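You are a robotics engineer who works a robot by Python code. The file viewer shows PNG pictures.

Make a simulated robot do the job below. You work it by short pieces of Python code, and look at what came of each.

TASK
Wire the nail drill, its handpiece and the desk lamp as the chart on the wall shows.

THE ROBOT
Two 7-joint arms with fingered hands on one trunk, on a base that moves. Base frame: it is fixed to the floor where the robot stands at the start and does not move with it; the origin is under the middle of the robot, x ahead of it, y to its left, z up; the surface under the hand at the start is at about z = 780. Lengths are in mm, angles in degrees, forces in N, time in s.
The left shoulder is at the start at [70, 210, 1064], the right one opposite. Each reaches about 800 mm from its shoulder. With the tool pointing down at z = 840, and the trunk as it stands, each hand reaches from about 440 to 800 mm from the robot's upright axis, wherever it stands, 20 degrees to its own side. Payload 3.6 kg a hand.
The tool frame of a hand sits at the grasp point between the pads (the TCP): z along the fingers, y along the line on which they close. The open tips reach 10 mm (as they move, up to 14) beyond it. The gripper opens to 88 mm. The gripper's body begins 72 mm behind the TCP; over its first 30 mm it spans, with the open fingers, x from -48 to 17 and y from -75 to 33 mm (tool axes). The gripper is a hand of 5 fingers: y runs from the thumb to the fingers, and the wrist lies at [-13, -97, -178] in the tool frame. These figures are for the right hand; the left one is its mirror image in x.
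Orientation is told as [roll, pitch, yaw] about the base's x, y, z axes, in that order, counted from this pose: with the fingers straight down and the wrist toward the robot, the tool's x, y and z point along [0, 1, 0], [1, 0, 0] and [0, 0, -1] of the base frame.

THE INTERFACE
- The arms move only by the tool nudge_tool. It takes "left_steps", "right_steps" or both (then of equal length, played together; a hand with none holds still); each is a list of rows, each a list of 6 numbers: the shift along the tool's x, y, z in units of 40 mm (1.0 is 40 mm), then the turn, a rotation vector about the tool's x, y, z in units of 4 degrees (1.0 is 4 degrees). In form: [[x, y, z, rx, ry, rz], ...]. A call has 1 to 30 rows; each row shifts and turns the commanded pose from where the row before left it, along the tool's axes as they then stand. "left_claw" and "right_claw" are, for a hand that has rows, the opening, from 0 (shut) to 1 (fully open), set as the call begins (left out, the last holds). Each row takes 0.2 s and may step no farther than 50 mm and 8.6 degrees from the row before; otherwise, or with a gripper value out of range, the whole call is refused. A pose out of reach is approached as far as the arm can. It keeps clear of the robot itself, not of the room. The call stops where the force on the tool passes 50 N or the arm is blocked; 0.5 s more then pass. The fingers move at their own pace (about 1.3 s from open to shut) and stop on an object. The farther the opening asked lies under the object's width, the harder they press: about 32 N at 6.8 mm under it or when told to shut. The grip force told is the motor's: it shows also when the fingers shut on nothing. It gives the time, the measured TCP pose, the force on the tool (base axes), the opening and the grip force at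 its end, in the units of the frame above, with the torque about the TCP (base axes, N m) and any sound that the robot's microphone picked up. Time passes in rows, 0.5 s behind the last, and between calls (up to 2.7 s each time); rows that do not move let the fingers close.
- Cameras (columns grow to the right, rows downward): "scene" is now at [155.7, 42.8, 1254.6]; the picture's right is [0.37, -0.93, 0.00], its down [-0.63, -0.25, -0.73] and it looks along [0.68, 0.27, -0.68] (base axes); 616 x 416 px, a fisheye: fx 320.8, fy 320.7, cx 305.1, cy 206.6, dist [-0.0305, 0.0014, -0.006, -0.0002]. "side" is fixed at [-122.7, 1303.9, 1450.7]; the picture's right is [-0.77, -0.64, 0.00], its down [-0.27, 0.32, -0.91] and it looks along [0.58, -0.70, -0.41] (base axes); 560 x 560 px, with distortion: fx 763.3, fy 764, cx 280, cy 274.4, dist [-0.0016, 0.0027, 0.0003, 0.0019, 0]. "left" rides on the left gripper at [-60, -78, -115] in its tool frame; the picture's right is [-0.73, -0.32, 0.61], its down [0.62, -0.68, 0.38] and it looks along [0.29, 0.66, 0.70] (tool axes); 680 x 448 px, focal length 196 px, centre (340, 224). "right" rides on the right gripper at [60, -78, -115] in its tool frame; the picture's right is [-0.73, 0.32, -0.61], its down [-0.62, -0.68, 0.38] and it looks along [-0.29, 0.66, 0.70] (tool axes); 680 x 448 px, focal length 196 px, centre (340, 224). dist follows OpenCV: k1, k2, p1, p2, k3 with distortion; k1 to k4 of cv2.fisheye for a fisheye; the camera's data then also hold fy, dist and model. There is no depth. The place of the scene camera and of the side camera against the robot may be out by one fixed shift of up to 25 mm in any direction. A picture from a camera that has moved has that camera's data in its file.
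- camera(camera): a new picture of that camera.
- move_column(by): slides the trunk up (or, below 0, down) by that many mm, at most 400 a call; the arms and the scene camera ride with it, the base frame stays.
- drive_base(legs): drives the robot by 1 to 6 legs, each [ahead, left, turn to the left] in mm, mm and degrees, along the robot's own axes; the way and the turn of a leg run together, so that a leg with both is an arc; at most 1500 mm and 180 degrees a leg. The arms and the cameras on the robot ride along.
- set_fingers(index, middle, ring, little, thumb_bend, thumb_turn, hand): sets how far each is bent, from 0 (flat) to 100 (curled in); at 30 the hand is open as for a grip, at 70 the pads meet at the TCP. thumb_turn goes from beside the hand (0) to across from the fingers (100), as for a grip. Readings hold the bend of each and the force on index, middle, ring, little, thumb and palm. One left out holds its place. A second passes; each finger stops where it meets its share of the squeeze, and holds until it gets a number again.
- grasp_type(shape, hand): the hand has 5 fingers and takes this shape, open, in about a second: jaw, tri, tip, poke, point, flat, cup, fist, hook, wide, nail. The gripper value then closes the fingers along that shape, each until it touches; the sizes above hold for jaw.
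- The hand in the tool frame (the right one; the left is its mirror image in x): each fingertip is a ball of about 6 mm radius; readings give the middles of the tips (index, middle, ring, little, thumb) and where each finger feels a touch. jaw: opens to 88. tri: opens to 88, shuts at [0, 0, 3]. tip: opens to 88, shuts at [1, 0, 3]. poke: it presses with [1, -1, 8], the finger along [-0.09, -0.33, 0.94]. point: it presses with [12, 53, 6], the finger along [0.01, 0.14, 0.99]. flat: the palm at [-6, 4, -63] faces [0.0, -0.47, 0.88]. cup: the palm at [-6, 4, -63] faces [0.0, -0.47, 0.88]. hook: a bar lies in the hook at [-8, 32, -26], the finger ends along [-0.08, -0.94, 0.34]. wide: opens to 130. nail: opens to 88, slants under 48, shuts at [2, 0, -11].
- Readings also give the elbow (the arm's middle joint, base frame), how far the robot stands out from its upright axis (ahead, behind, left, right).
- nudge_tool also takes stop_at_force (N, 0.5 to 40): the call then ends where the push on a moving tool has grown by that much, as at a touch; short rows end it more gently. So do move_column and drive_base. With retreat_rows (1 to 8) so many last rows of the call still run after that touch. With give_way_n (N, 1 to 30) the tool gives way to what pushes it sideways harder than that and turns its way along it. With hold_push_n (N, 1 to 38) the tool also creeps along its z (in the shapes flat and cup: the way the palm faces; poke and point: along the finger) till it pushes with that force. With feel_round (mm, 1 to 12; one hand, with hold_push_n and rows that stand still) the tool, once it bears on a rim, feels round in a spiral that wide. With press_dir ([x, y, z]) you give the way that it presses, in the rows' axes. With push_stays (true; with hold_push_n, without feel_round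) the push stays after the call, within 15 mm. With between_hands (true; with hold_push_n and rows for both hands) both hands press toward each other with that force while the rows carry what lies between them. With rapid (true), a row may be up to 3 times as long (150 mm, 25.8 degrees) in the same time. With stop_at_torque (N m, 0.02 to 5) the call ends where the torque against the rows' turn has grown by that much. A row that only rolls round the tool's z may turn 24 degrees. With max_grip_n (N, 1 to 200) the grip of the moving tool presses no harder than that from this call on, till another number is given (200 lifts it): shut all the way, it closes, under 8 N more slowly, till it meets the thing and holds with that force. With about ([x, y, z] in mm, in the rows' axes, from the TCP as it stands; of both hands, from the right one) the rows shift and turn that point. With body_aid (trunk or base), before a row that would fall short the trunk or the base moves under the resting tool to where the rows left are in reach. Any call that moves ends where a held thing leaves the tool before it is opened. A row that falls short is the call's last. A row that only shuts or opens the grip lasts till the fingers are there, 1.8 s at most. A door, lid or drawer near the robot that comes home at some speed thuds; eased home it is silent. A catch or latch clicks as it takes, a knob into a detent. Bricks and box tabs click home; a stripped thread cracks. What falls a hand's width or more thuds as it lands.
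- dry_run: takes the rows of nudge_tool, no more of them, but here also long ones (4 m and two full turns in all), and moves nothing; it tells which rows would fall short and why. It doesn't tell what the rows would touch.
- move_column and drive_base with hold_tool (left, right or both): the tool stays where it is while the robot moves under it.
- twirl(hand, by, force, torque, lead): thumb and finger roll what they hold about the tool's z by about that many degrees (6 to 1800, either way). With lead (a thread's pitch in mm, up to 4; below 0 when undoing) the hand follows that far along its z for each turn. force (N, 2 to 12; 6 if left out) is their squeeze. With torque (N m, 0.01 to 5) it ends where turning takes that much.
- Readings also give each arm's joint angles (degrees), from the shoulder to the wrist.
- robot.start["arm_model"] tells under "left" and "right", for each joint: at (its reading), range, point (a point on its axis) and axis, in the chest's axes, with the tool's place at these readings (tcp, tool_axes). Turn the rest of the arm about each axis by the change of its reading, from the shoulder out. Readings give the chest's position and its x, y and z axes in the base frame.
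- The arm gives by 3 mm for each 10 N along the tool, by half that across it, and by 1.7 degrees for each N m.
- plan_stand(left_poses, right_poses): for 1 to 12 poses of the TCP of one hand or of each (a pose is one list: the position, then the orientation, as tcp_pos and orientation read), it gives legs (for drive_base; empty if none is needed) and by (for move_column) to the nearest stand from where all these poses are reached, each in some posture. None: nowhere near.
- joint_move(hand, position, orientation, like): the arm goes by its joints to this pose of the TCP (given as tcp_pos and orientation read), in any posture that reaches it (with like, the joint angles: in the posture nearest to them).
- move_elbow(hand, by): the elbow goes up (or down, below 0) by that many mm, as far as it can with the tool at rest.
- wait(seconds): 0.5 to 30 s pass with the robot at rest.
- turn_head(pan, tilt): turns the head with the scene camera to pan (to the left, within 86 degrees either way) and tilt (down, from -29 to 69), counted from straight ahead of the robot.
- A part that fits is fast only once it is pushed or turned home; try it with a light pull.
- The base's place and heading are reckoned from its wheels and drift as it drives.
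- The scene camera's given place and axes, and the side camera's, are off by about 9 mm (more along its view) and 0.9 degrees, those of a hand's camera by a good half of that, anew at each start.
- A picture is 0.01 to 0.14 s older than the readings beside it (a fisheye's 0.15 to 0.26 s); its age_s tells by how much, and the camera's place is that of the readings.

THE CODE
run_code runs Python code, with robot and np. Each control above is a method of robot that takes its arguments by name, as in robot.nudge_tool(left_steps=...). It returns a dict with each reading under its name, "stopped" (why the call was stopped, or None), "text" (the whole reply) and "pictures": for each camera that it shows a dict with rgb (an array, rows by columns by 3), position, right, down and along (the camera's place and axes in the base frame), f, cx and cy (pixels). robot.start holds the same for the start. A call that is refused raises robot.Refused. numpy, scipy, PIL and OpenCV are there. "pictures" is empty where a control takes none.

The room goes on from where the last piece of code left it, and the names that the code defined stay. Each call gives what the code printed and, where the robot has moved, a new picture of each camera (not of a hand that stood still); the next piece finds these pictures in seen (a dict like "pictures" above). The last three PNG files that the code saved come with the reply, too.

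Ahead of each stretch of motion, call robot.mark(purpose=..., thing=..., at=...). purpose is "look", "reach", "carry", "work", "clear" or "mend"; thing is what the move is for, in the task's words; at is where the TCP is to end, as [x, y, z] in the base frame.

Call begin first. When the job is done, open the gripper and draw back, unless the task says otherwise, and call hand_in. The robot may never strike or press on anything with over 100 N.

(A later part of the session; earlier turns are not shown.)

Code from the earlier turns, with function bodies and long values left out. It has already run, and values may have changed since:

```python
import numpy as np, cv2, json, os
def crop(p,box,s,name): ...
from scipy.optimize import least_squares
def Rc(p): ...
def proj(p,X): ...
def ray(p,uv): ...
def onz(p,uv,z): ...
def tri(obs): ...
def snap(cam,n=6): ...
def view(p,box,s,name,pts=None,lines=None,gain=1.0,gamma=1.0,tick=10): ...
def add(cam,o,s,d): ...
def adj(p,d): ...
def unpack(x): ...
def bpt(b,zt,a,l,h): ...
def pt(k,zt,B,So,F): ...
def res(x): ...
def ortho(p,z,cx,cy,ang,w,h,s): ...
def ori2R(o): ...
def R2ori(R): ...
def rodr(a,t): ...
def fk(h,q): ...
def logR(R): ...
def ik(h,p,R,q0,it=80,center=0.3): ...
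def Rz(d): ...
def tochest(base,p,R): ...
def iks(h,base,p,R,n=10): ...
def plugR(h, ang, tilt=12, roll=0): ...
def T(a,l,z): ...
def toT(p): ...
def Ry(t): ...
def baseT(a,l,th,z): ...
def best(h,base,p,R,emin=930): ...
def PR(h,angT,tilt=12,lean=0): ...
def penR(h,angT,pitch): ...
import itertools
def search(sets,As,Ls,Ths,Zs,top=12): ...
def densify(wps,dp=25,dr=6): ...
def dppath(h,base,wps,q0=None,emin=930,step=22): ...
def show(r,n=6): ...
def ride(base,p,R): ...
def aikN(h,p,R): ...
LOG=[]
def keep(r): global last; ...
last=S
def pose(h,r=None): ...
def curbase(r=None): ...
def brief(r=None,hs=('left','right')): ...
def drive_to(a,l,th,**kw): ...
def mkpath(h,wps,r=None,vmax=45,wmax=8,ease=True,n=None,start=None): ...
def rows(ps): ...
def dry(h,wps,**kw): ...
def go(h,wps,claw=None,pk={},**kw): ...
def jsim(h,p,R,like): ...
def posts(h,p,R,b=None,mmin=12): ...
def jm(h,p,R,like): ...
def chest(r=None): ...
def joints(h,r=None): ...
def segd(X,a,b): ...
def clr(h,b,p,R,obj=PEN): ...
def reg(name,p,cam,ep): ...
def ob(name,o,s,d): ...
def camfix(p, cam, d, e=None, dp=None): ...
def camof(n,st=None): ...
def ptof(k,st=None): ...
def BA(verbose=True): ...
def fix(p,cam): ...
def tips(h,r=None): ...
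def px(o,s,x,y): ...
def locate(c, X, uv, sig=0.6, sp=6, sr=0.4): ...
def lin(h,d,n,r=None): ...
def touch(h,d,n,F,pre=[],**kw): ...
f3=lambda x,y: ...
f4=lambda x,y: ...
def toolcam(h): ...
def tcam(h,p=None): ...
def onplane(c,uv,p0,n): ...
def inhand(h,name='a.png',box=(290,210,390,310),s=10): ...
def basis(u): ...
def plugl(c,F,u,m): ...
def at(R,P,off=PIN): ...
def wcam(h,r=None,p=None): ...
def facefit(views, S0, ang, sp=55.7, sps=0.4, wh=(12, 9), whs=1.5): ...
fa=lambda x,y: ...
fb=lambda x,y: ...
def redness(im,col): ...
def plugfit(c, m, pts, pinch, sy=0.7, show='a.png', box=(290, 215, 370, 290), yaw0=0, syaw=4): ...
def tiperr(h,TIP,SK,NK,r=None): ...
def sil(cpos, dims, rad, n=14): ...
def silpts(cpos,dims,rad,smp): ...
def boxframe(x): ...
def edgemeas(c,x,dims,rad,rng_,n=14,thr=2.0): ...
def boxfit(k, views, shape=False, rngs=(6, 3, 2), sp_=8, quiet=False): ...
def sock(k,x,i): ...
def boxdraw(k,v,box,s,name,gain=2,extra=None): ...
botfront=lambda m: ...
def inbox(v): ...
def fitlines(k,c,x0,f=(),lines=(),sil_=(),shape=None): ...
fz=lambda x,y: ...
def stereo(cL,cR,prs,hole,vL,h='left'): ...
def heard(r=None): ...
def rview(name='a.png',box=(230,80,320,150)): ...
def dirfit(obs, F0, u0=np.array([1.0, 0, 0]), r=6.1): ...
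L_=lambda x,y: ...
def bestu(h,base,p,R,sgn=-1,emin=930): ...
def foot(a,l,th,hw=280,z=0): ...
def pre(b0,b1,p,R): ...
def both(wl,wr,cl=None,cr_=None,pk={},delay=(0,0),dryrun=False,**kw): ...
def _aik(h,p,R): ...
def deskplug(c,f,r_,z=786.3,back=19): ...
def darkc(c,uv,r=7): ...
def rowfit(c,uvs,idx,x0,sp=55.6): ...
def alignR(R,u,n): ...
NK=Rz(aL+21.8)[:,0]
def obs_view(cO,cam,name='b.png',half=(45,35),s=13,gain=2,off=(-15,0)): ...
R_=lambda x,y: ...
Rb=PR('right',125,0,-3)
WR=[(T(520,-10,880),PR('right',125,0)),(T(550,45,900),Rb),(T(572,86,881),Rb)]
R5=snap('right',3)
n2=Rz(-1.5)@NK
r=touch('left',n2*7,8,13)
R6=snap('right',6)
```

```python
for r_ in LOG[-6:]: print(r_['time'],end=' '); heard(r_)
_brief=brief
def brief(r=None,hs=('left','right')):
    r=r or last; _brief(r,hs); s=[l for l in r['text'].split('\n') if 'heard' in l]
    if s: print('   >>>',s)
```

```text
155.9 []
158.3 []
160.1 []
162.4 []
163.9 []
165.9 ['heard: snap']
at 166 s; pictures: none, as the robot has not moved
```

```python
def pullcheck(h,n,back=7.0,up=6.5):
    p,R=pose(h); d=-n*back-R[:,2]*up+n*(n@R[:,2])*up
    robot.mark(purpose='work',thing='light pull on the plug',at=(p+d).round().tolist())
    d1=-n*3
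    r=keep(robot.nudge_tool(**{h+'_steps':lin(h,d1,1)+lin(h,d-d1,2),h+'_claw':0.24})); brief(r,(h,))
    r=keep(robot.nudge_tool(**{h+'_steps':[[0]*6],h+'_claw':0.0},max_grip_n=5)); brief(r,(h,)); p=pose(h)[0]
    r=touch(h,-n*3,4,2.5); print('moved',(pose(h)[0]-p)@n,r.get(h+'_touch'))
pullcheck('left',n2)
R6=snap('right',6); view(R6,(100,160,200,230),11,'a.png',gain=2)
```

```text
t 166.9 stopped: None base [174.7, -55.1, 32.0] chest [168.2, -51.8, 1258.7]
left T [470.9 185.7 807.8] ori [-8.4, 38.3, 110.0] F [-0.1, 0.3, -0.4] M [0.0, -0.03, 0.0] open 21.6 grip 0.2 
    q [60.3, 62.5, -105.1, 111.9, 52.4, -53.8, 146.7] ff [0.1, 0.0, 0.0, 0.0, 0.0, 0.0]
t 169.5 stopped: None base [174.6, -55.1, 32.0] chest [167.8, -51.9, 1258.7]
left T [471.2 185.7 807.5] ori [-8.3, 38.3, 110.0] F [-1.4, -0.6, -0.1] M [0.01, -0.01, 0.03] open 5.6 grip 5.1 
    q [60.3, 62.3, -105.1, 111.7, 52.5, -53.8, 146.6] ff [3.2, 0.1, 0.0, 0.1, 3.2, 0.0]
t 171.0 stopped: stopped in row 4 (left hand): the force on the tool changed by as much as was asked; the commanded pose now lies on the row's line, as far along as the tool got base [174.6, -55.1, 32.0] chest [168.4, -52.1, 1258.7]
left T [470.4 186.5 808.2] ori [-8.3, 38.3, 110.0] F [0.6, -2.5, -0.3] M [0.03, 0.03, 0.0] open 4.7 grip 4.7 
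    q [60.1, 62.6, -105.0, 112.0, 52.3, -53.9, 146.6] ff [3.8, 0.1, 0.0, 0.0, 3.9, 0.0]
moved -0.7661609798380442 [[-2.7, 3.1, -11.8], None, None, None, [-2.8, -7.8, -13.4]]
at 171 s; pictures: scene, left, side, a.png
```

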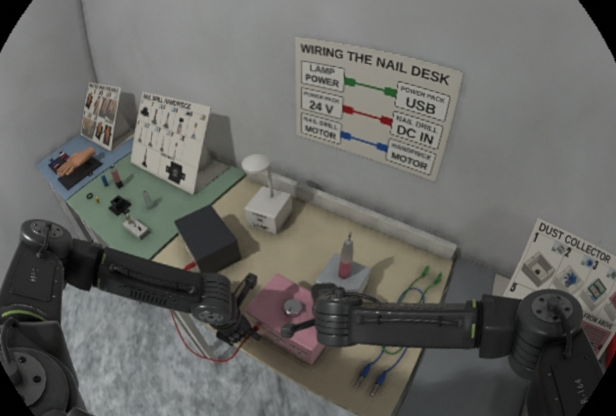

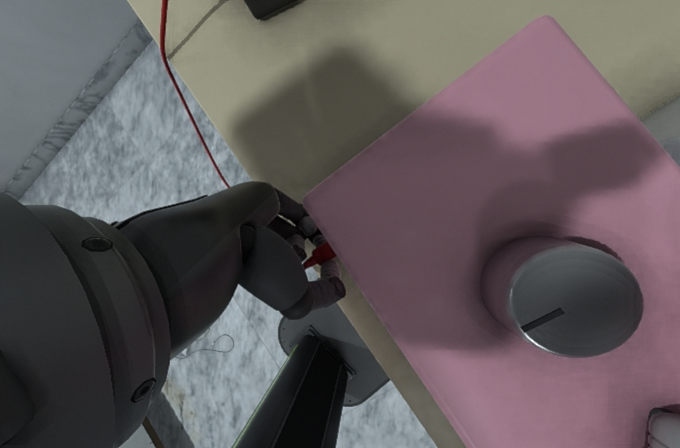

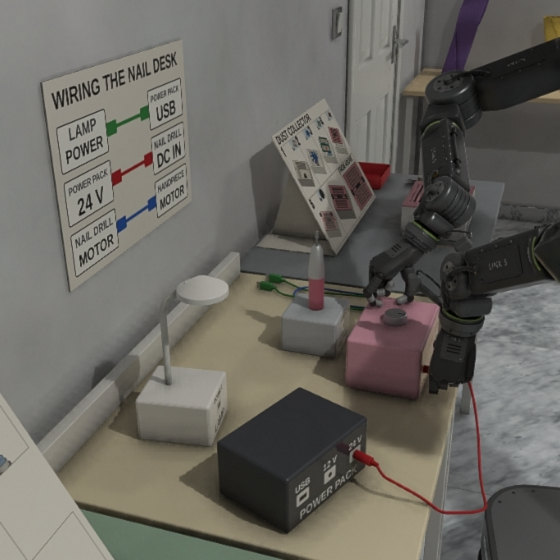

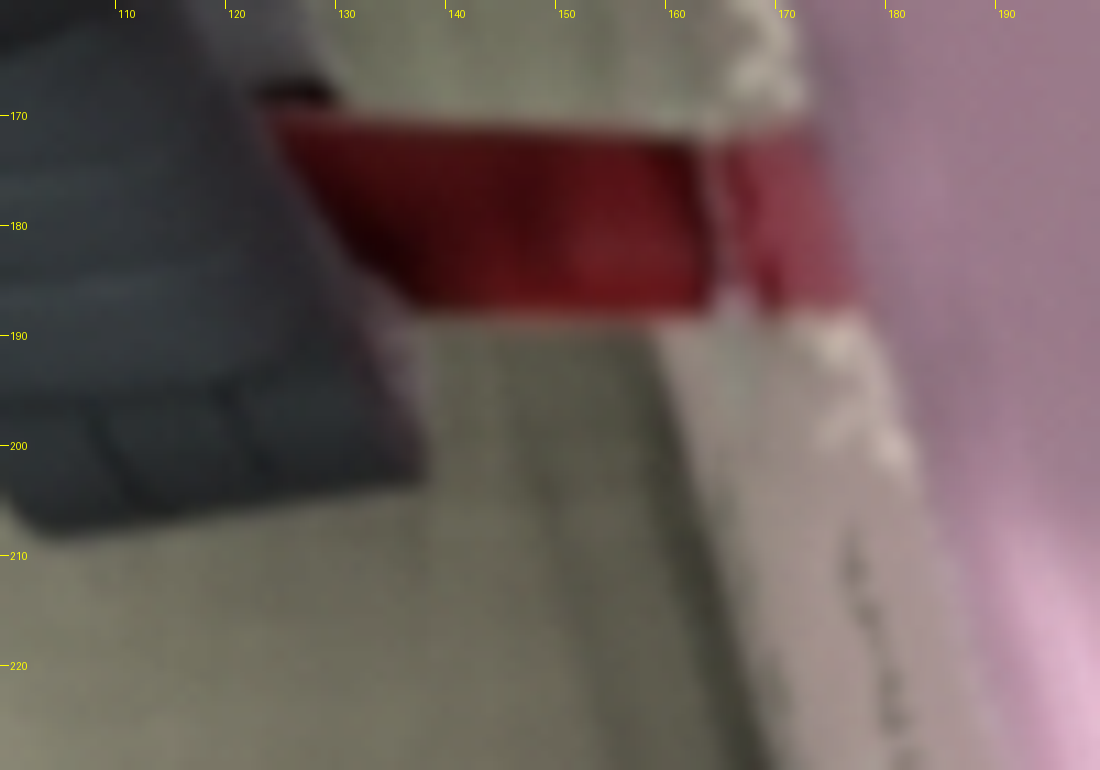

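```python
PINR=np.array([3.0,-2.3,-11.4])
def ud(a): return np.array([np.cos(np.radians(a+21.8)),np.sin(np.radians(a+21.8)),0])
G1=T(724,57,822); TH=25
def tk(tl,ln,ll=0):
    return {'g0':[('left',T(732,95,824),PR('left',180,tl,ll))],
    'g1':[('left',G1+ud(TH)*29,PR('left',180+TH,tl,ll))],
    'ins':[('right',*at(PR('right',TH,10,ln),G1-ud(TH)*(50+d),PINR)) for d in (75,15)],
    'pick':[('right',*at(PR('right',176,10,0),T(538,-90,786),PINR))]}
out=[]
for a,l,th,z in itertools.product((110,140,170),(-160,-110,-60,0,60),(-10,0,10,20,30),(1090,1130,1170,1210,1255)):
    t=tk(10,48); m={k:int(min(bestu(h,baseT(a,l,th,z),p,R)[0] for h,p,R in v)) for k,v in t.items()}
    out.append((min(m.values()),a,l,th,z,m))
out.sort(key=lambda o:-o[0])
for o in out[:25]: print(o)
for z in (1090,1130,1170,1210,1255): print(z,{k:int(min(bestu(h,baseT(135,-110,10,z),p,R)[0] for h,p,R in v)) for k,v in tk(10,48).items()})
```

```text
(28, 170, 60, -10, 1210, {'g0': 28, 'g1': 42, 'ins': 30, 'pick': 39})
(27, 170, 60, -10, 1170, {'g0': 27, 'g1': 43, 'ins': 29, 'pick': 38})
(26, 170, 60, -10, 1130, {'g0': 26, 'g1': 41, 'ins': 28, 'pick': 36})
(24, 170, 0, -10, 1130, {'g0': 24, 'g1': 38, 'ins': 26, 'pick': 37})
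(24, 170, 0, -10, 1170, {'g0': 24, 'g1': 40, 'ins': 26, 'pick': 39})
(24, 170, 0, -10, 1210, {'g0': 24, 'g1': 42, 'ins': 25, 'pick': 41})
(24, 170, 0, -10, 1255, {'g0': 24, 'g1': 36, 'ins': 24, 'pick': 40})
(24, 170, 60, -10, 1090, {'g0': 24, 'g1': 38, 'ins': 27, 'pick': 33})
(23, 170, 60, -10, 1255, {'g0': 23, 'g1': 34, 'ins': 31, 'pick': 40})
(22, 170, 0, -10, 1090, {'g0': 22, 'g1': 37, 'ins': 26, 'pick': 37})
(21, 140, 60, -10, 1130, {'g0': 21, 'g1': 38, 'ins': 27, 'pick': 34})
(21, 140, 60, -10, 1170, {'g0': 21, 'g1': 37, 'ins': 29, 'pick': 35})
(21, 170, 60, 0, 1130, {'g0': 21, 'g1': 38, 'ins': 25, 'pick': 32})
(20, 140, 60, -10, 1090, {'g0': 20, 'g1': 37, 'ins': 26, 'pick': 34})
(20, 170, 60, 0, 1090, {'g0': 20, 'g1': 37, 'ins': 25, 'pick': 28})
(20, 170, 60, 0, 1170, {'g0': 20, 'g1': 34, 'ins': 25, 'pick': 38})
(19, 140, 0, -10, 1130, {'g0': 19, 'g1': 36, 'ins': 23, 'pick': 38})
(19, 140, 0, -10, 1170, {'g0': 19, 'g1': 37, 'ins': 23, 'pick': 37})
(19, 140, 0, -10, 1210, {'g0': 19, 'g1': 33, 'ins': 22, 'pick': 38})
(19, 170, 0, 0, 1170, {'g0': 19, 'g1': 37, 'ins': 21, 'pick': 37})
(18, 140, 60, -10, 1210, {'g0': 18, 'g1': 30, 'ins': 29, 'pick': 36})
(18, 170, -60, -10, 1090, {'g0': 18, 'g1': 35, 'ins': 18, 'pick': 38})
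(18, 170, -60, -10, 1130, {'g0': 19, 'g1': 37, 'ins': 18, 'pick': 40})
(18, 170, 0, 0, 1130, {'g0': 18, 'g1': 36, 'ins': 19, 'pick': 32})
(17, 140, 0, -10, 1090, {'g0': 17, 'g1': 35, 'ins': 23, 'pick': 36})
1090 {'g0': -99, 'g1': 1, 'ins': 15, 'pick': 32}
1130 {'g0': -99, 'g1': -99, 'ins': 15, 'pick': 36}
1170 {'g0': -99, 'g1': -99, 'ins': 17, 'pick': 41}
1210 {'g0': -99, 'g1': -99, 'ins': 19, 'pick': 46}
1255 {'g0': -99, 'g1': -99, 'ins': 23, 'pick': 49}
at 171 s; pictures: none, as the robot has not moved
```

```python
b0=curbase(); b1=baseT(170,60,-10,b0[3])
p,R=pose('left'); pr_,Rr_=pose('right')
gl=pre(b0,b1,T(600,250,960),PR('left',-150,10,0)); gr=pre(b0,b1,T(538,-90,900),PR('right',176,10,0)); print(toT(gl[0]),toT(gr[0]))
WL=[(p-R[:,2]*28-NK*8,R),(T(455,215,900),PR('left',-25,8,22)),(T(465,215,945),PR('left',-75,9,8)),gl]; WR=[(pr_+[0,0,35],Rr_),(T(555,-10,915),PR('right',160,5,0)),gr]
qL=np.array(last['left_joint angles']); qR=np.array(last['right_joint angles'])
show(dppath('left',b0,[(p,R)]+WL,q0=qL),4); show(dppath('right',b0,[(pr_,Rr_)]+WR,q0=qR),3)
both(WL,WR,delay=(1,0),dryrun=True,pk=dict(vmax=35))
```

```text
[474.95 215.88 960.  ] [ 534.17 -124.62  900.  ]
margin 9.3
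[[  60   63 -104  111   53  -53  145]
 [  82   72 -117  130   45  -67  125]
 [   8   79  -33  134   45  -56   60]
 [   3   71  -16  119   89  -57  -22]]
margin 24.2
[[  79    1 -120   89   31  -54   95]
 [  77   27 -107  107   48  -40   46]
 [  77   43 -107  103  112  -45  -51]]
21 every row is in reach
left fingertips at the last pose, as now bent (base frame): [[367.0, 373.0, 971.0], [364.0, 391.0, 1006.0], [366.0, 406.0, 1008.0], [369.0, 416.0, 1012.0], [350.0, 380.0, 972.0]]
right fingertips at the last pose, as now bent (base frame): [[529.0, 96.0, 904.0], [554.0, 89.0, 932.0], [567.0, 95.0, 936.0], [576.0, 101.0, 940.0], [552.0, 67.0, 906.0]]
at 171 s; pictures: scene, side
```

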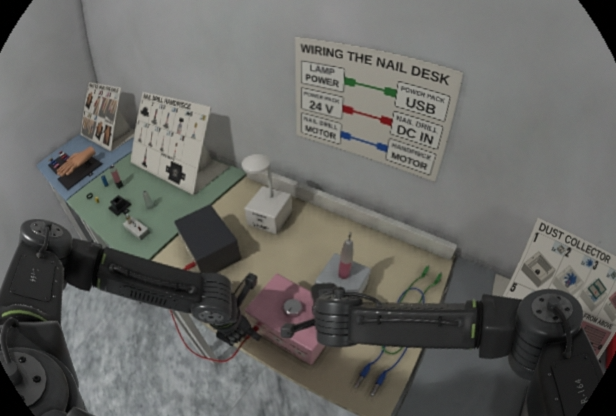

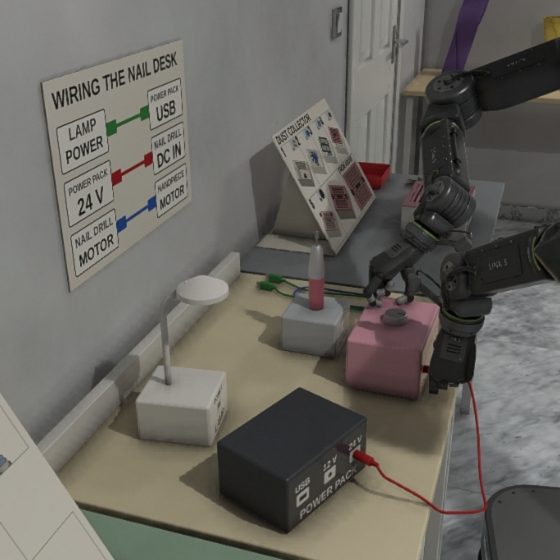

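```python
robot.mark(purpose='clear',thing='red plug in NAIL DRILL DC IN',at=gl[0].round().tolist())
r=both(WL,WR,cl=0.26,cr_=0.30,delay=(1,0),pk=dict(vmax=35))
robot.mark(purpose='reach',thing='handpiece holder',at=T(600,250,960).round().tolist())
r=drive_to(170,60,-10); brief(r)
```

```text
t 176.7 stopped: None base [174.6, -55.1, 32.0] chest [171.4, -52.0, 1259.3]
left T [474.8 214.8 958.6] ori [-10.0, 0.3, -17.9] F [0.0, -0.5, 0.4] M [0.0, -0.01, -0.03] open 22.8 grip 0.1 
    q [80.2, 83.1, -104.4, 119.8, 100.7, -36.9, -22.7] ff [0.1, 0.0, 0.0, 0.1, 0.0, 0.0]
right T [ 532.6 -124.2  894.9] ori [9.6, 0.1, 127.9] F [-0.1, -0.8, 0.1] M [0.01, 0.02, -0.02] open 26.6 grip 0.1 
    q [83.5, 41.8, -117.5, 104.0, 117.4, -37.7, -53.8] ff [0.0, 0.0, 0.0, 0.0, 0.1, 0.0]
t 179.0 stopped: None base [132.1, 123.1, 11.9] chest [132.3, 125.6, 1257.8]
left T [597.8 253.7 959.6] ori [-10.0, 0.3, -38.4] F [-0.3, -0.3, 0.1] M [0.01, -0.01, -0.03] open 22.8 grip 0.1 
    q [80.2, 83.1, -104.4, 119.9, 100.6, -36.9, -22.6] ff [0.0, 0.0, 0.0, 0.1, 0.0, 0.0]
right T [532.4 -83.8 894.5] ori [9.5, 0.1, 107.5] F [0.8, 0.0, 0.5] M [-0.01, -0.03, 0.0] open 26.6 grip 0.0 
    q [83.5, 41.8, -117.6, 104.1, 117.3, -37.7, -53.8] ff [0.0, 0.0, 0.0, 0.0, 0.0, 0.1]
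at 179 s; pictures: scene, right, left, side
```

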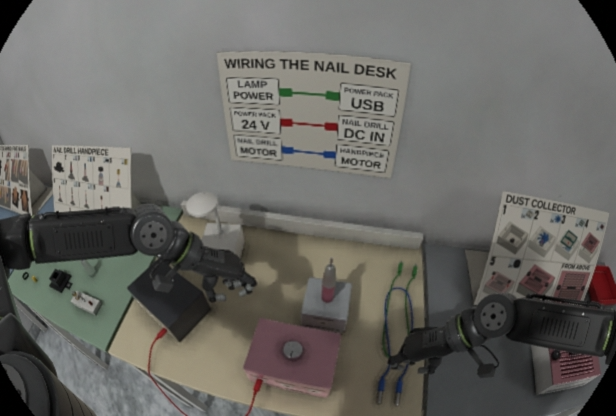

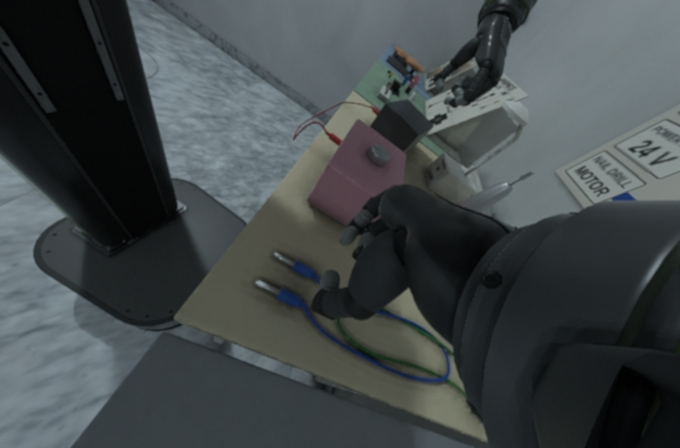

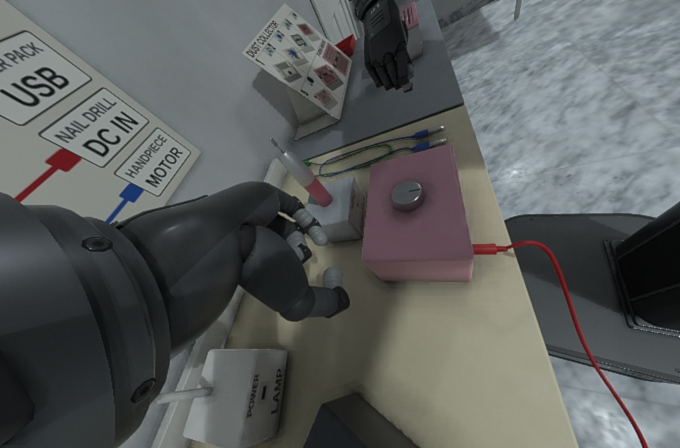

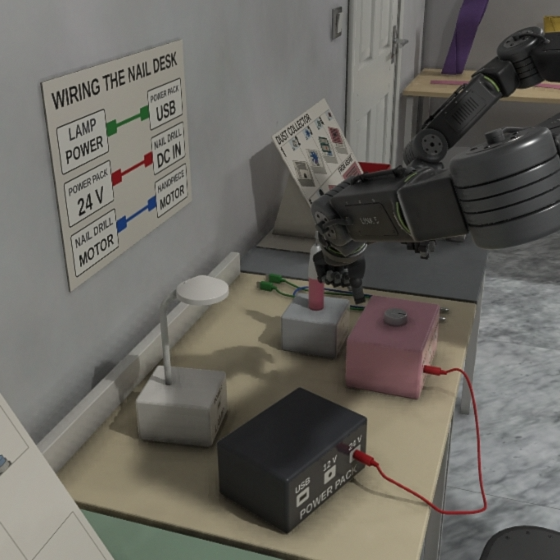

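```python
L7=snap('left',8); R7=snap('right',8); S7=snap('scene',6); r7=last
cL=wcam('left',last,L7); cR=wcam('right',last,R7); cs=fix(S7,'scene')
def boxwire(cen,ang,dims,z0=780.3):
    Q=Rz(ang+21.8); c=np.array([[x,y,z] for z in(0,1) for x,y in((-.5,-.5),(.5,-.5),(.5,.5),(-.5,.5))])*dims; P=c@Q.T+[cen[0],cen[1],z0]
    return [P[[0,1,2,3,0]],P[[4,5,6,7,4]]]+[P[[i,i+4]] for i in range(4)]
def wires(c,Ws): return [proj(c,np.vstack([np.linspace(a,b,8) for a,b in zip(W[:-1],W[1:])])) for W in Ws]
Wg=boxwire(T(703.5,95.6,0),0,[100,100,69]); Wp=boxwire(T(553,140,0),-1.5,[119,169,90])
view(cL,(260,120,400,290),6.5,'a.png',gain=1.8,lines=wires(cL,Wg+Wp)); view(cL,(225,355,305,435),11,'b.png',gain=2); view(cs,(285,245,425,415),6,'c.png',gain=1.4,lines=wires(cs,Wg))
```

```text
at 179 s; pictures: a.png, b.png, c.png
```

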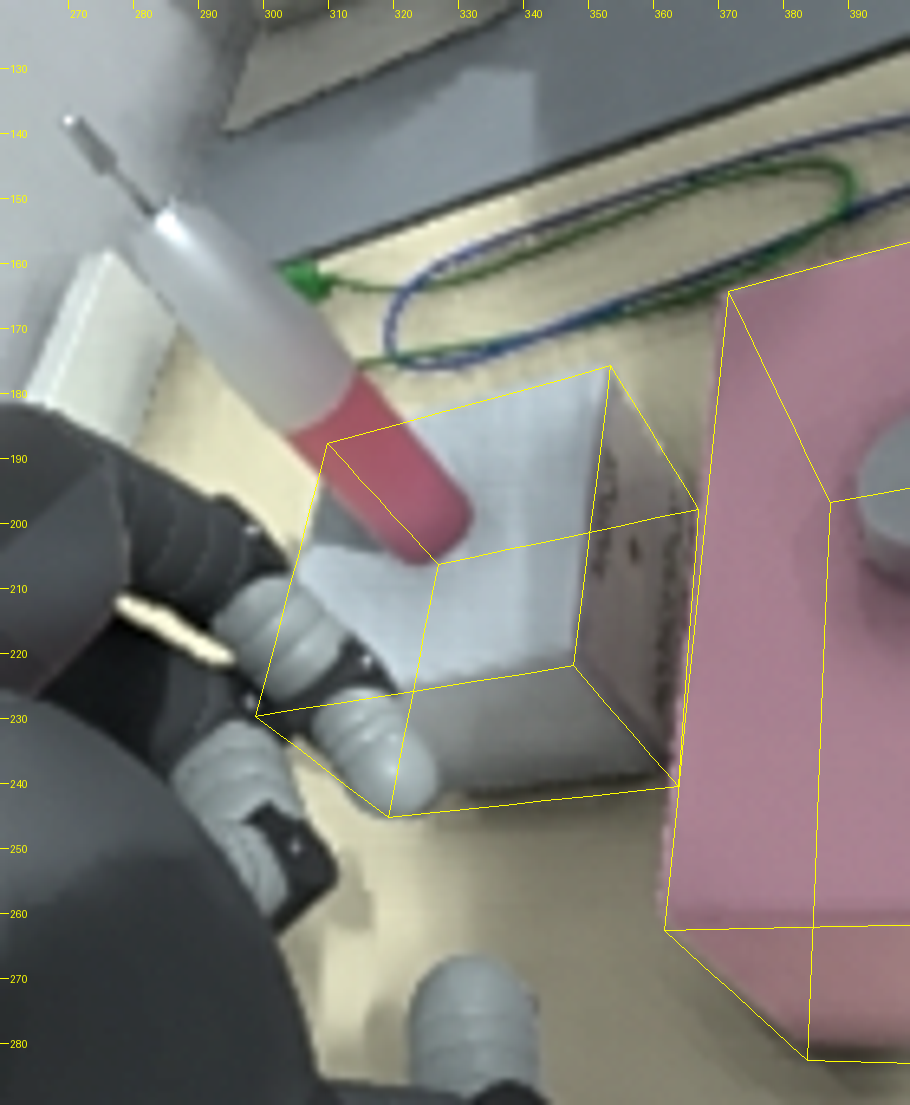

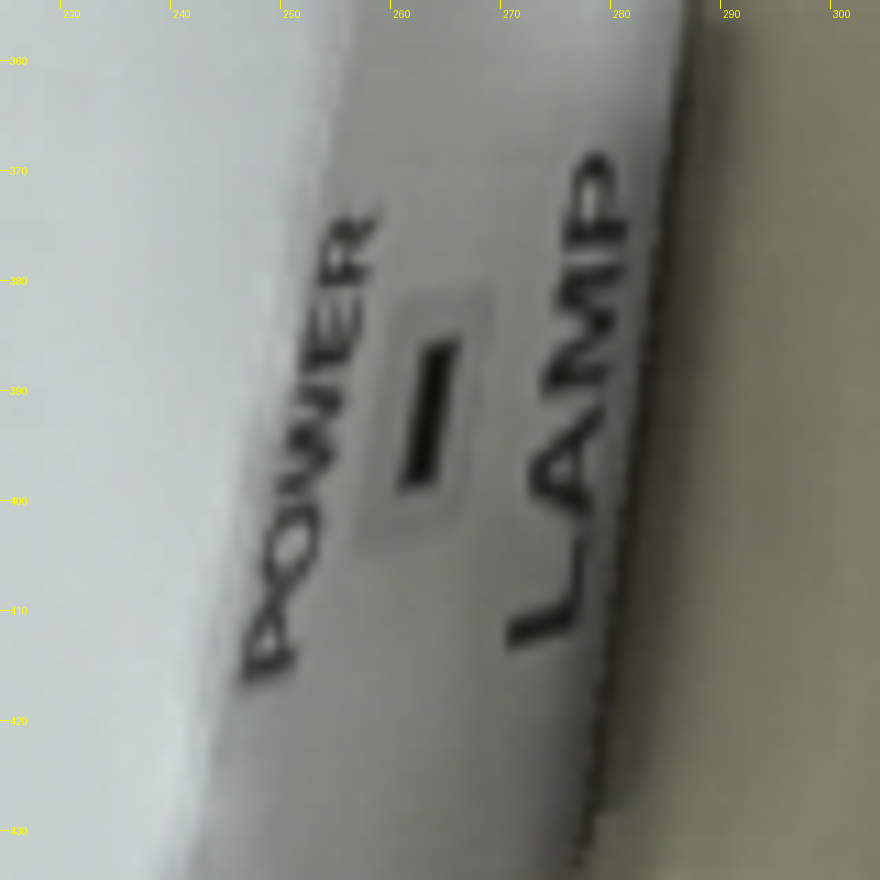

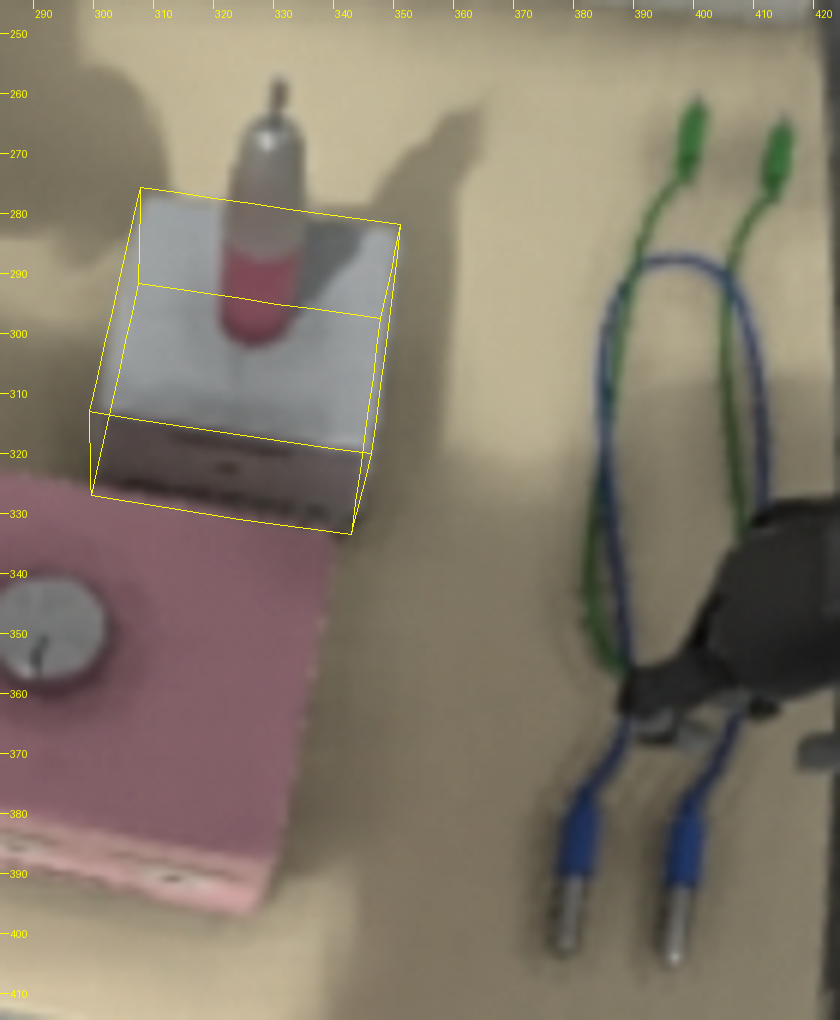

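```python
Rg=PR('left',180,10,0)
WL=[(T(690,250,945),PR('left',-168,10,0)),(T(754,208,912),Rg),(T(756,112,886),Rg),(T(745,95,866),Rg)]
qL=np.array(last['left_joint angles'])
show(dppath('left',curbase(),[pose('left')]+WL+[(T(733,95,824),Rg),(G1+ud(TH)*29+[0,0,2],PR('left',180+TH,10,0))],q0=qL),5)
r=dry('left',WL+[(T(733,95,824),Rg),(G1+ud(TH)*29+[0,0,2],PR('left',180+TH,10,0))],vmax=35)
```

```text
margin -98.7
[[ 120   -2  149  119  -85  -65 -153]
 [  87   57 -114   81  -44   51  113]
 [  84   32 -122   54  -27   57   97]
 [  75   24 -116   49  -32   52  100]
 [  75   25 -118   58  -37   28  126]]
15 rows: every row is in reach
left fingertips at the last pose, as now bent (base frame): [[683.0, 332.0, 835.0], [678.0, 356.0, 863.0], [686.0, 369.0, 866.0], [692.0, 377.0, 871.0], [657.0, 357.0, 837.0]]
at 179 s; pictures: scene, side
```

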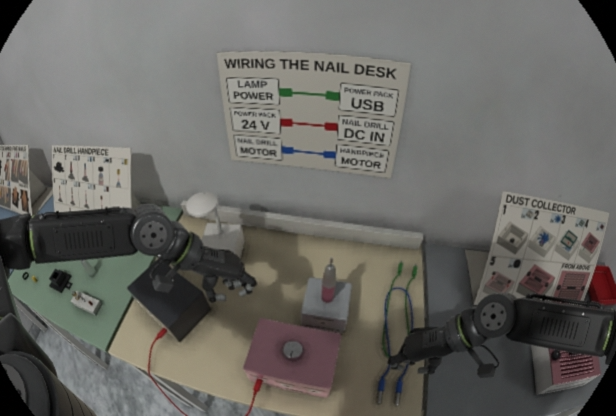

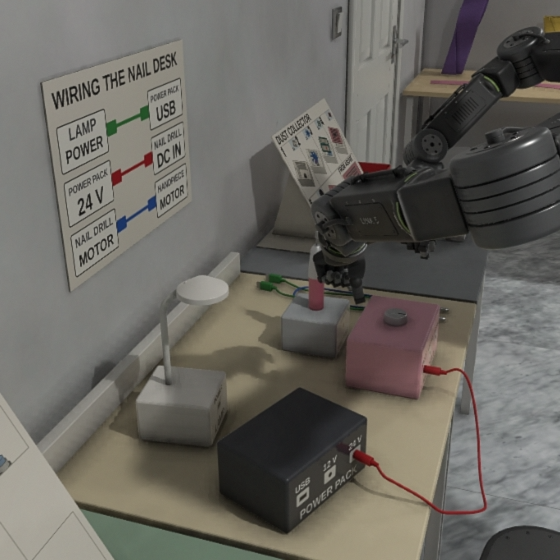

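```python
robot.mark(purpose='reach',thing='handpiece holder',at=T(733,95,824).round().tolist())
r=keep(robot.grasp_type(shape='wide',hand='left')); print(r['left_opening'],r['left_fingertips'])
r=go('left',WL,pk=dict(vmax=32),max_grip_n=200); print(r['left_fingertips'])
L8=snap('left',4); cL=wcam('left',last,L8); view(cL,(170,60,560,400),3,'a.png',gain=1.6,lines=wires(cL,Wg),tick=20)
```

```text
126.4 [[-4.9, 68.3, -12.3], [9.5, 66.7, -9.3], [23.6, 63.0, -8.8], [40.1, 58.3, -24.1], [1.2, -68.5, -10.8]]
t 183.2 stopped: None base [132.1, 123.1, 11.9] chest [134.1, 125.4, 1258.4]
left T [746.1  96.5 866.5] ori [-10.0, -0.1, -68.1] F [0.5, -0.1, 0.7] M [0.01, -0.05, -0.01] open 129.4 grip 0.1 
    q [69.9, 28.0, -96.2, 52.9, 126.8, -57.0, -70.1] ff [0.0, 0.0, 0.1, 0.1, 0.0, 0.0]
[[-4.5, 69.6, -12.3], [9.0, 70.6, -10.7], [22.9, 71.8, -13.7], [39.1, 66.0, -33.9], [0.1, -70.7, -12.5]]
at 183 s; pictures: scene, left, side, a.png
```

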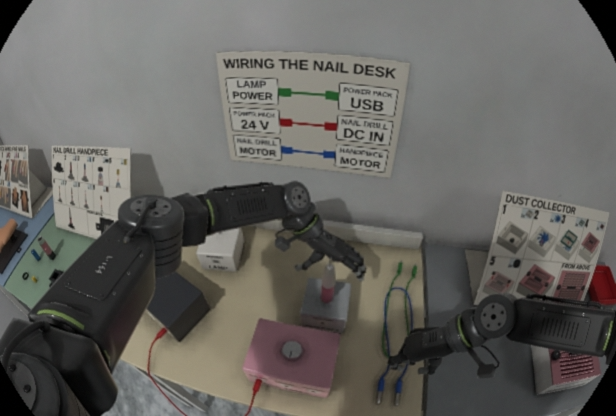

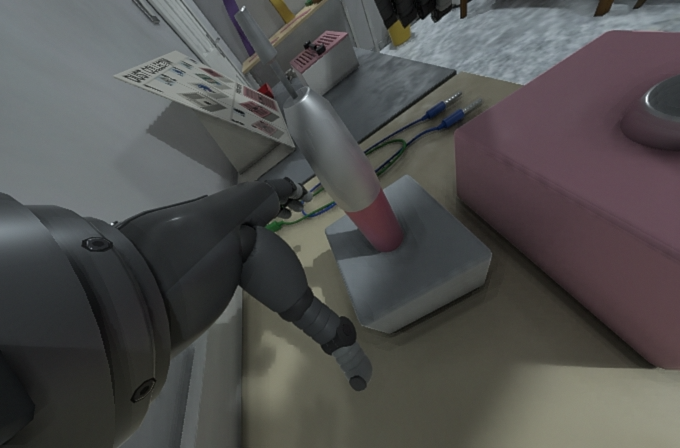

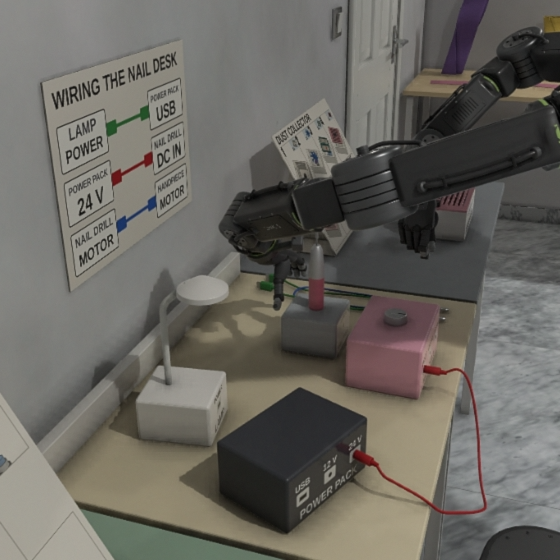

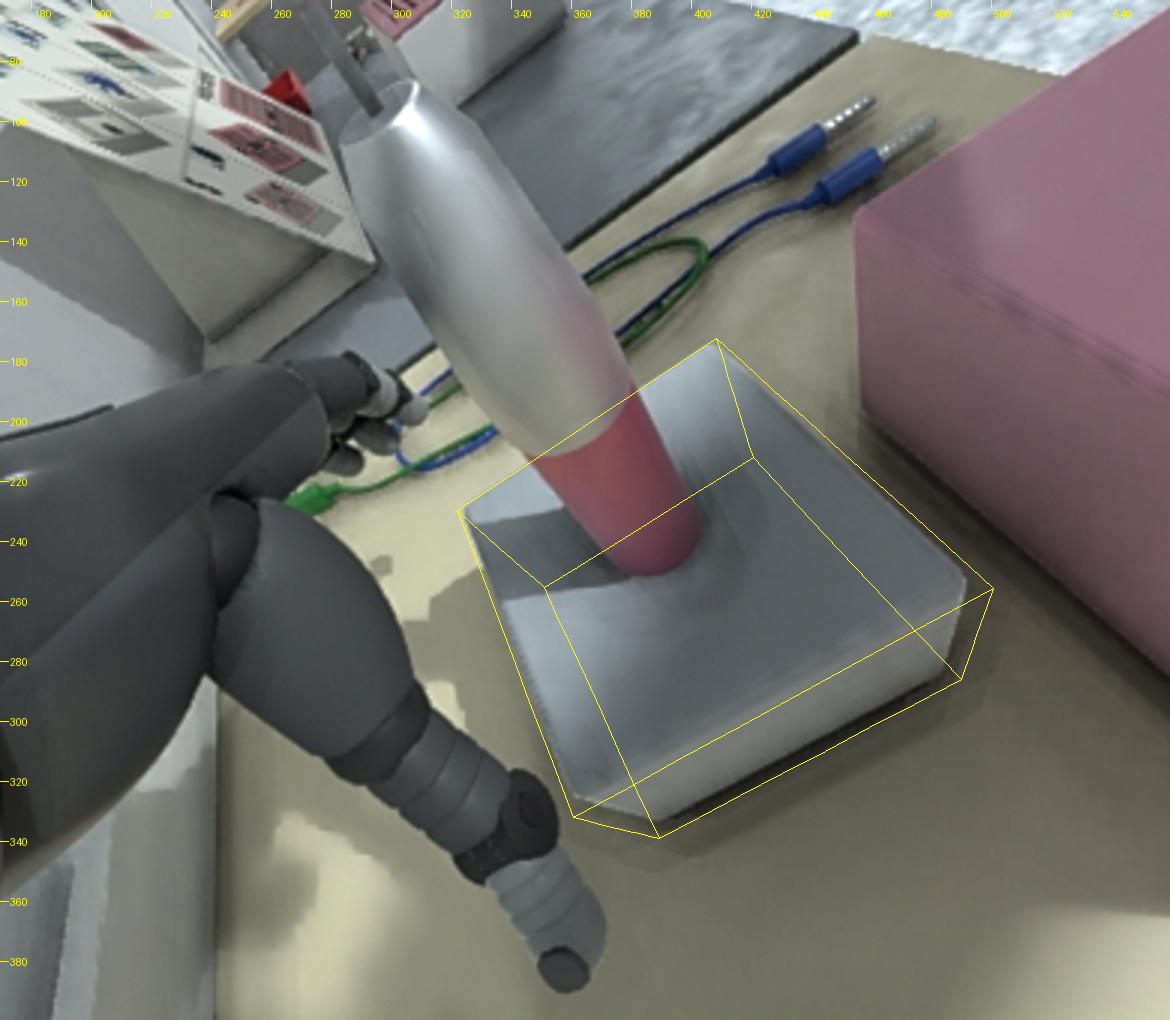

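```python
def cornerfit(c,pts,x0,dims,free=True,z0=780.3):
    def P_(x):
        Q=Rz(x[2]+21.8); D=x[3:6]; return np.array([Q@(np.array(k)*[(D[0]/2-1),(D[1]/2-1),D[2]-.8])+[x[0],x[1],z0] for k,_ in pts])
    s=least_squares(lambda x:np.r_[((proj(c,P_(x))-[q for _,q in pts])/.8).ravel(),(x[3:6]-dims)/(3 if free else .01)],np.r_[x0,dims]); x=s.x
    print('centre',toT([x[0],x[1],0])[:2],'ang',x[2].round(1),'dims',x[3:6],'rms',np.sqrt(np.mean(s.fun**2)).round(2)); return x
xg=cornerfit(cL,[((1,-1,1),(323.5,231.2)),((-1,-1,1),(407.8,173.8)),((-1,1,1),(492.2,252.2)),((1,1,1),(361.2,325.2)),((1,1,0),(387.8,333.5)),((-1,1,0),(484.5,282.8))],np.r_[T(703,95,0)[:2],0],np.array([100,100,69.]))
G0=np.r_[xg[:2],826]; g0=G0+ud(0)*29
r=go('left',[(g0+ud(0)*3+[0,0,16],Rg),(g0,Rg)],pk=dict(vmax=14),stop_at_force=6)
r=keep(robot.nudge_tool(left_steps=[[0]*6]*2,left_claw=0.6,max_grip_n=25)); brief(r,('left',)); print(r['left_fingertips'],r.get('left_touch'))
```

```text
centre [703.64  93.6 ] ang 0.1 dims [99.74 97.52 67.94] rms 0.54
t 185.9 stopped: stopped in row 5 (left hand): the force on the tool changed by as much as was asked; the commanded pose now lies on the row's line, as far along as the tool got base [132.1, 123.1, 11.9] chest [132.5, 125.9, 1258.0]
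left T [733.8  94.6 829.6] ori [-9.8, 0.1, -67.9] F [-0.6, 1.6, 2.3] M [0.11, -0.01, 0.01] open 129.4 grip 0.1 
    q [65.5, 26.3, -95.0, 50.5, 125.6, -54.9, -72.4] ff [0.0, 0.0, 0.0, 0.0, 2.9, 0.1]
t 187.3 stopped: None base [132.1, 123.1, 11.9] chest [132.3, 125.5, 1258.1]
left T [733.5  92.6 830.2] ori [-9.8, -0.3, -67.9] F [-0.1, 0.4, 3.8] M [-0.05, -0.03, 0.13] open 112.1 grip 4.8 
    q [65.4, 26.4, -94.8, 50.7, 125.8, -54.8, -72.5] ff [5.8, 0.4, 0.0, 0.0, 5.9, 0.1]
[[-4.8, 59.7, -2.8], [8.8, 55.4, 1.1], [23.4, 50.3, -0.1], [36.0, 46.6, -14.2], [-0.9, -68.8, -11.3]] [[-6.5, 50.7, -18.1], [8.6, 50.2, 0.9], None, None, [1.0, -50.4, -20.1]]
at 187 s; pictures: scene, left, side
```

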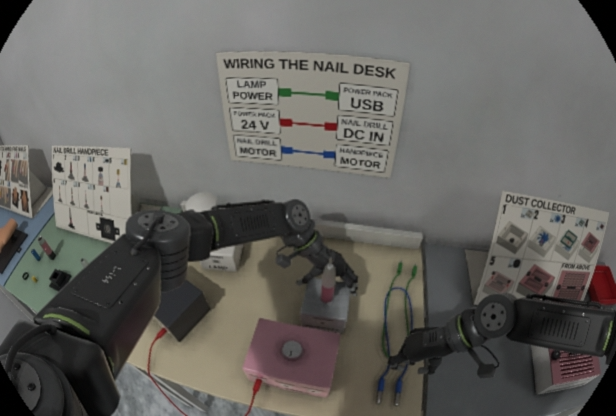

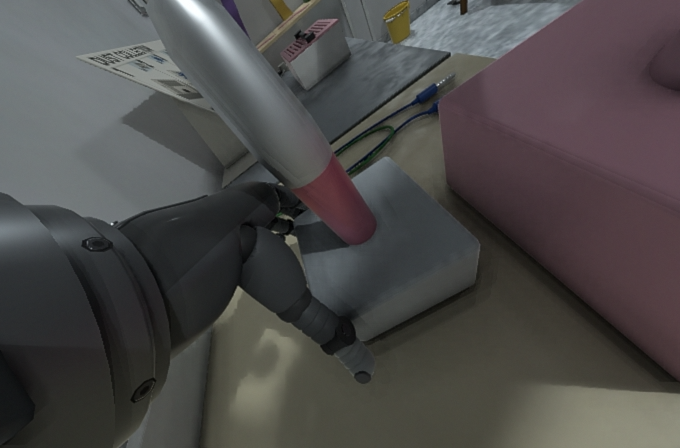

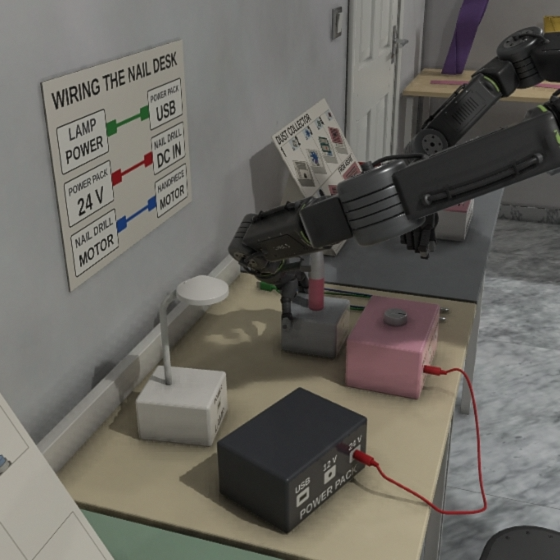

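```python
r=keep(robot.nudge_tool(left_steps=lin('left',[0,0,7],2)+[[0]*6]*3)); brief(r,('left',)); print(r['left_fingertips'],r.get('left_touch'))
L8=snap('left',3); cL=wcam('left',last,L8); view(cL,(200,100,520,420),3.3,'a.png',gain=1.8,lines=wires(cL,boxwire(G0,0,xg[3:6])),tick=20)
```

```text
t 188.9 stopped: None base [132.2, 123.0, 11.9] chest [136.8, 123.3, 1258.9]
left T [731.7  90.9 836.4] ori [-10.1, -0.1, -68.0] F [4.0, -4.9, 1.1] M [0.04, 0.05, 0.11] open 104.2 grip 9.2 
    q [66.1, 27.3, -95.0, 52.7, 125.1, -54.5, -70.9] ff [5.4, 1.9, 0.6, 0.0, 2.0, 0.0]
[[-4.6, 53.6, 0.4], [8.8, 52.2, 1.8], [23.3, 48.6, -1.1], [36.6, 47.1, -16.0], [1.3, -62.5, -6.8]] [[-5.3, 46.9, -13.7], [10.0, 46.9, 2.0], [19.0, 47.7, 1.0], None, [2.6, -53.0, -14.2]]
at 189 s; pictures: scene, left, side, a.png
```

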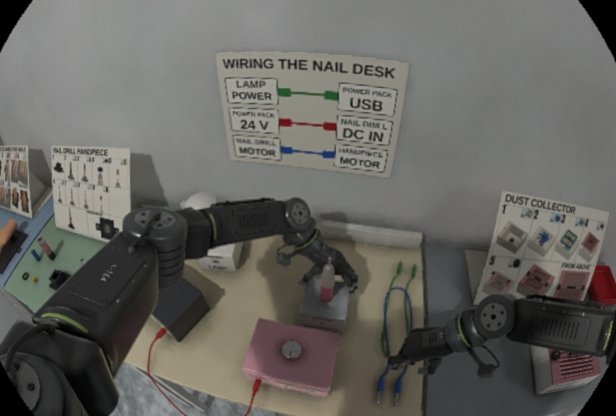

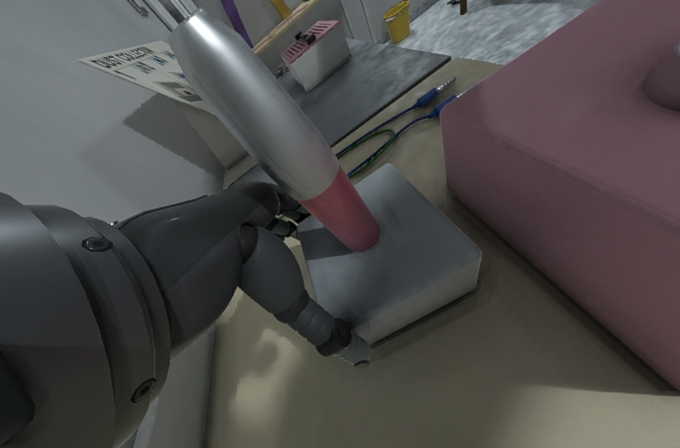

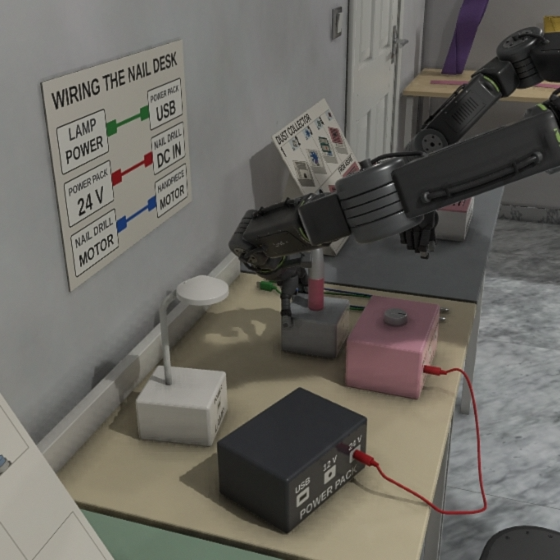

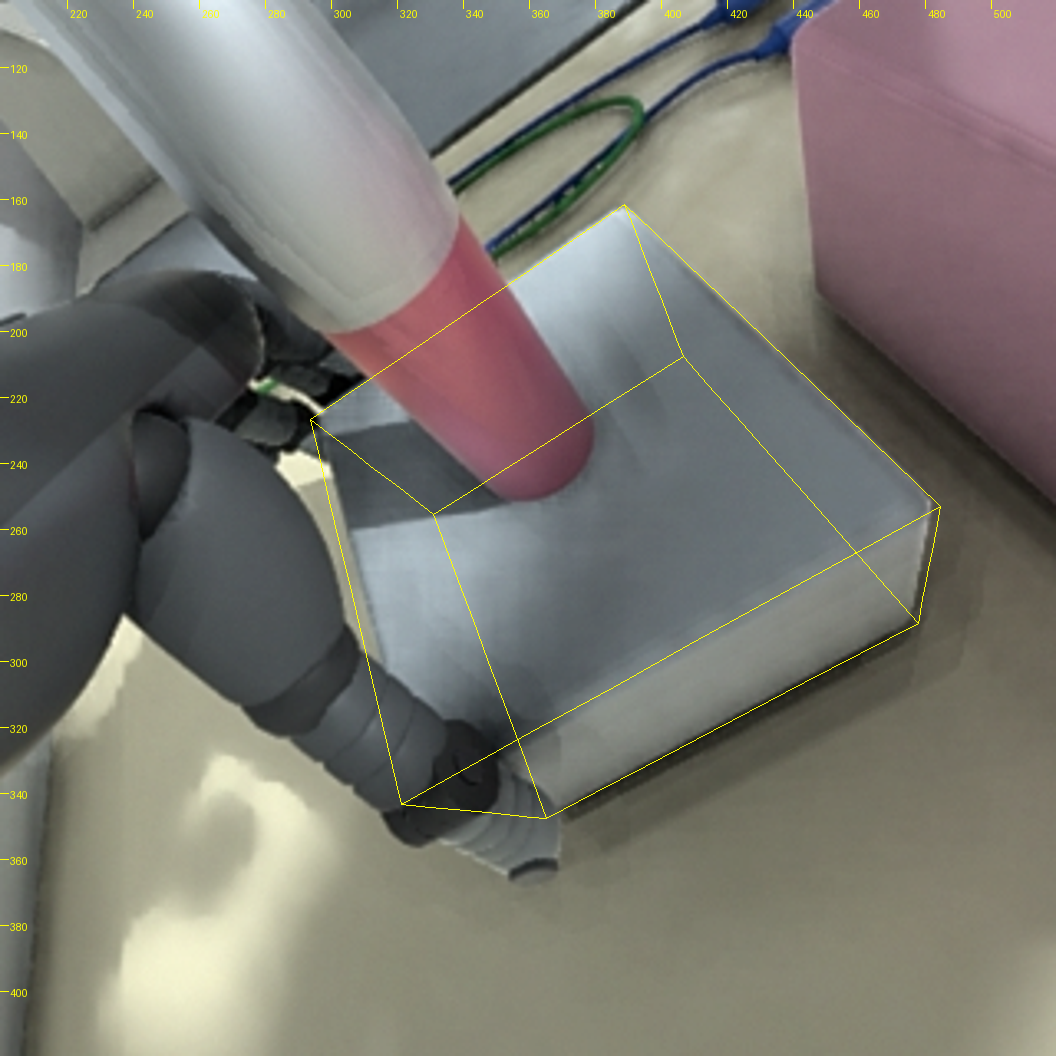

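```python
G1=G0+ud(0)*20+ud(90)*(-37); print(toT(G1))
p,R=pose('left'); rel=p-G0
def gp(t,dz=0): Q=Rz(TH*t); return (G0+(G1-G0)*t+Q@(rel+[0,0,dz]),Q@R)
robot.mark(purpose='carry',thing='handpiece holder, shifted to free its socket',at=gp(1,3)[0].round().tolist())
r=go('left',[gp(.12,3),gp(.3,3)],pk=dict(vmax=5,wmax=2.5),stop_at_force=20); print(r['left_fingertips'],r.get('left_touch'))
L8=snap('left',3); cL=wcam('left',last,L8); view(cL,(200,100,520,420),3.3,'a.png',gain=1.8,lines=wires(cL,boxwire(G0+(G1-G0)*.3,TH*.3,xg[3:6])),tick=20)
```

```text
[723.64  56.6  826.  ]
t 190.5 stopped: None base [132.1, 123.1, 11.9] chest [132.8, 124.9, 1259.7]
left T [736.3  87.2 839.7] ori [-10.2, -0.1, -61.4] F [-4.0, 2.0, 0.4] M [-0.15, -0.09, -0.28] open 100.7 grip 4.6 
    q [66.3, 28.6, -95.3, 55.8, 123.8, -49.5, -63.6] ff [4.9, 1.4, 0.0, 0.0, 8.7, 0.0]
[[-6.4, 51.3, 1.0], [8.9, 49.3, 2.3], [22.8, 45.3, 0.2], [36.2, 44.5, -14.7], [-0.9, -61.3, -6.3]] [[-6.6, 44.5, -9.2], [9.1, 45.5, 2.8], None, None, [0.2, -55.2, -11.2]]
at 191 s; pictures: scene, left, side, a.png
```

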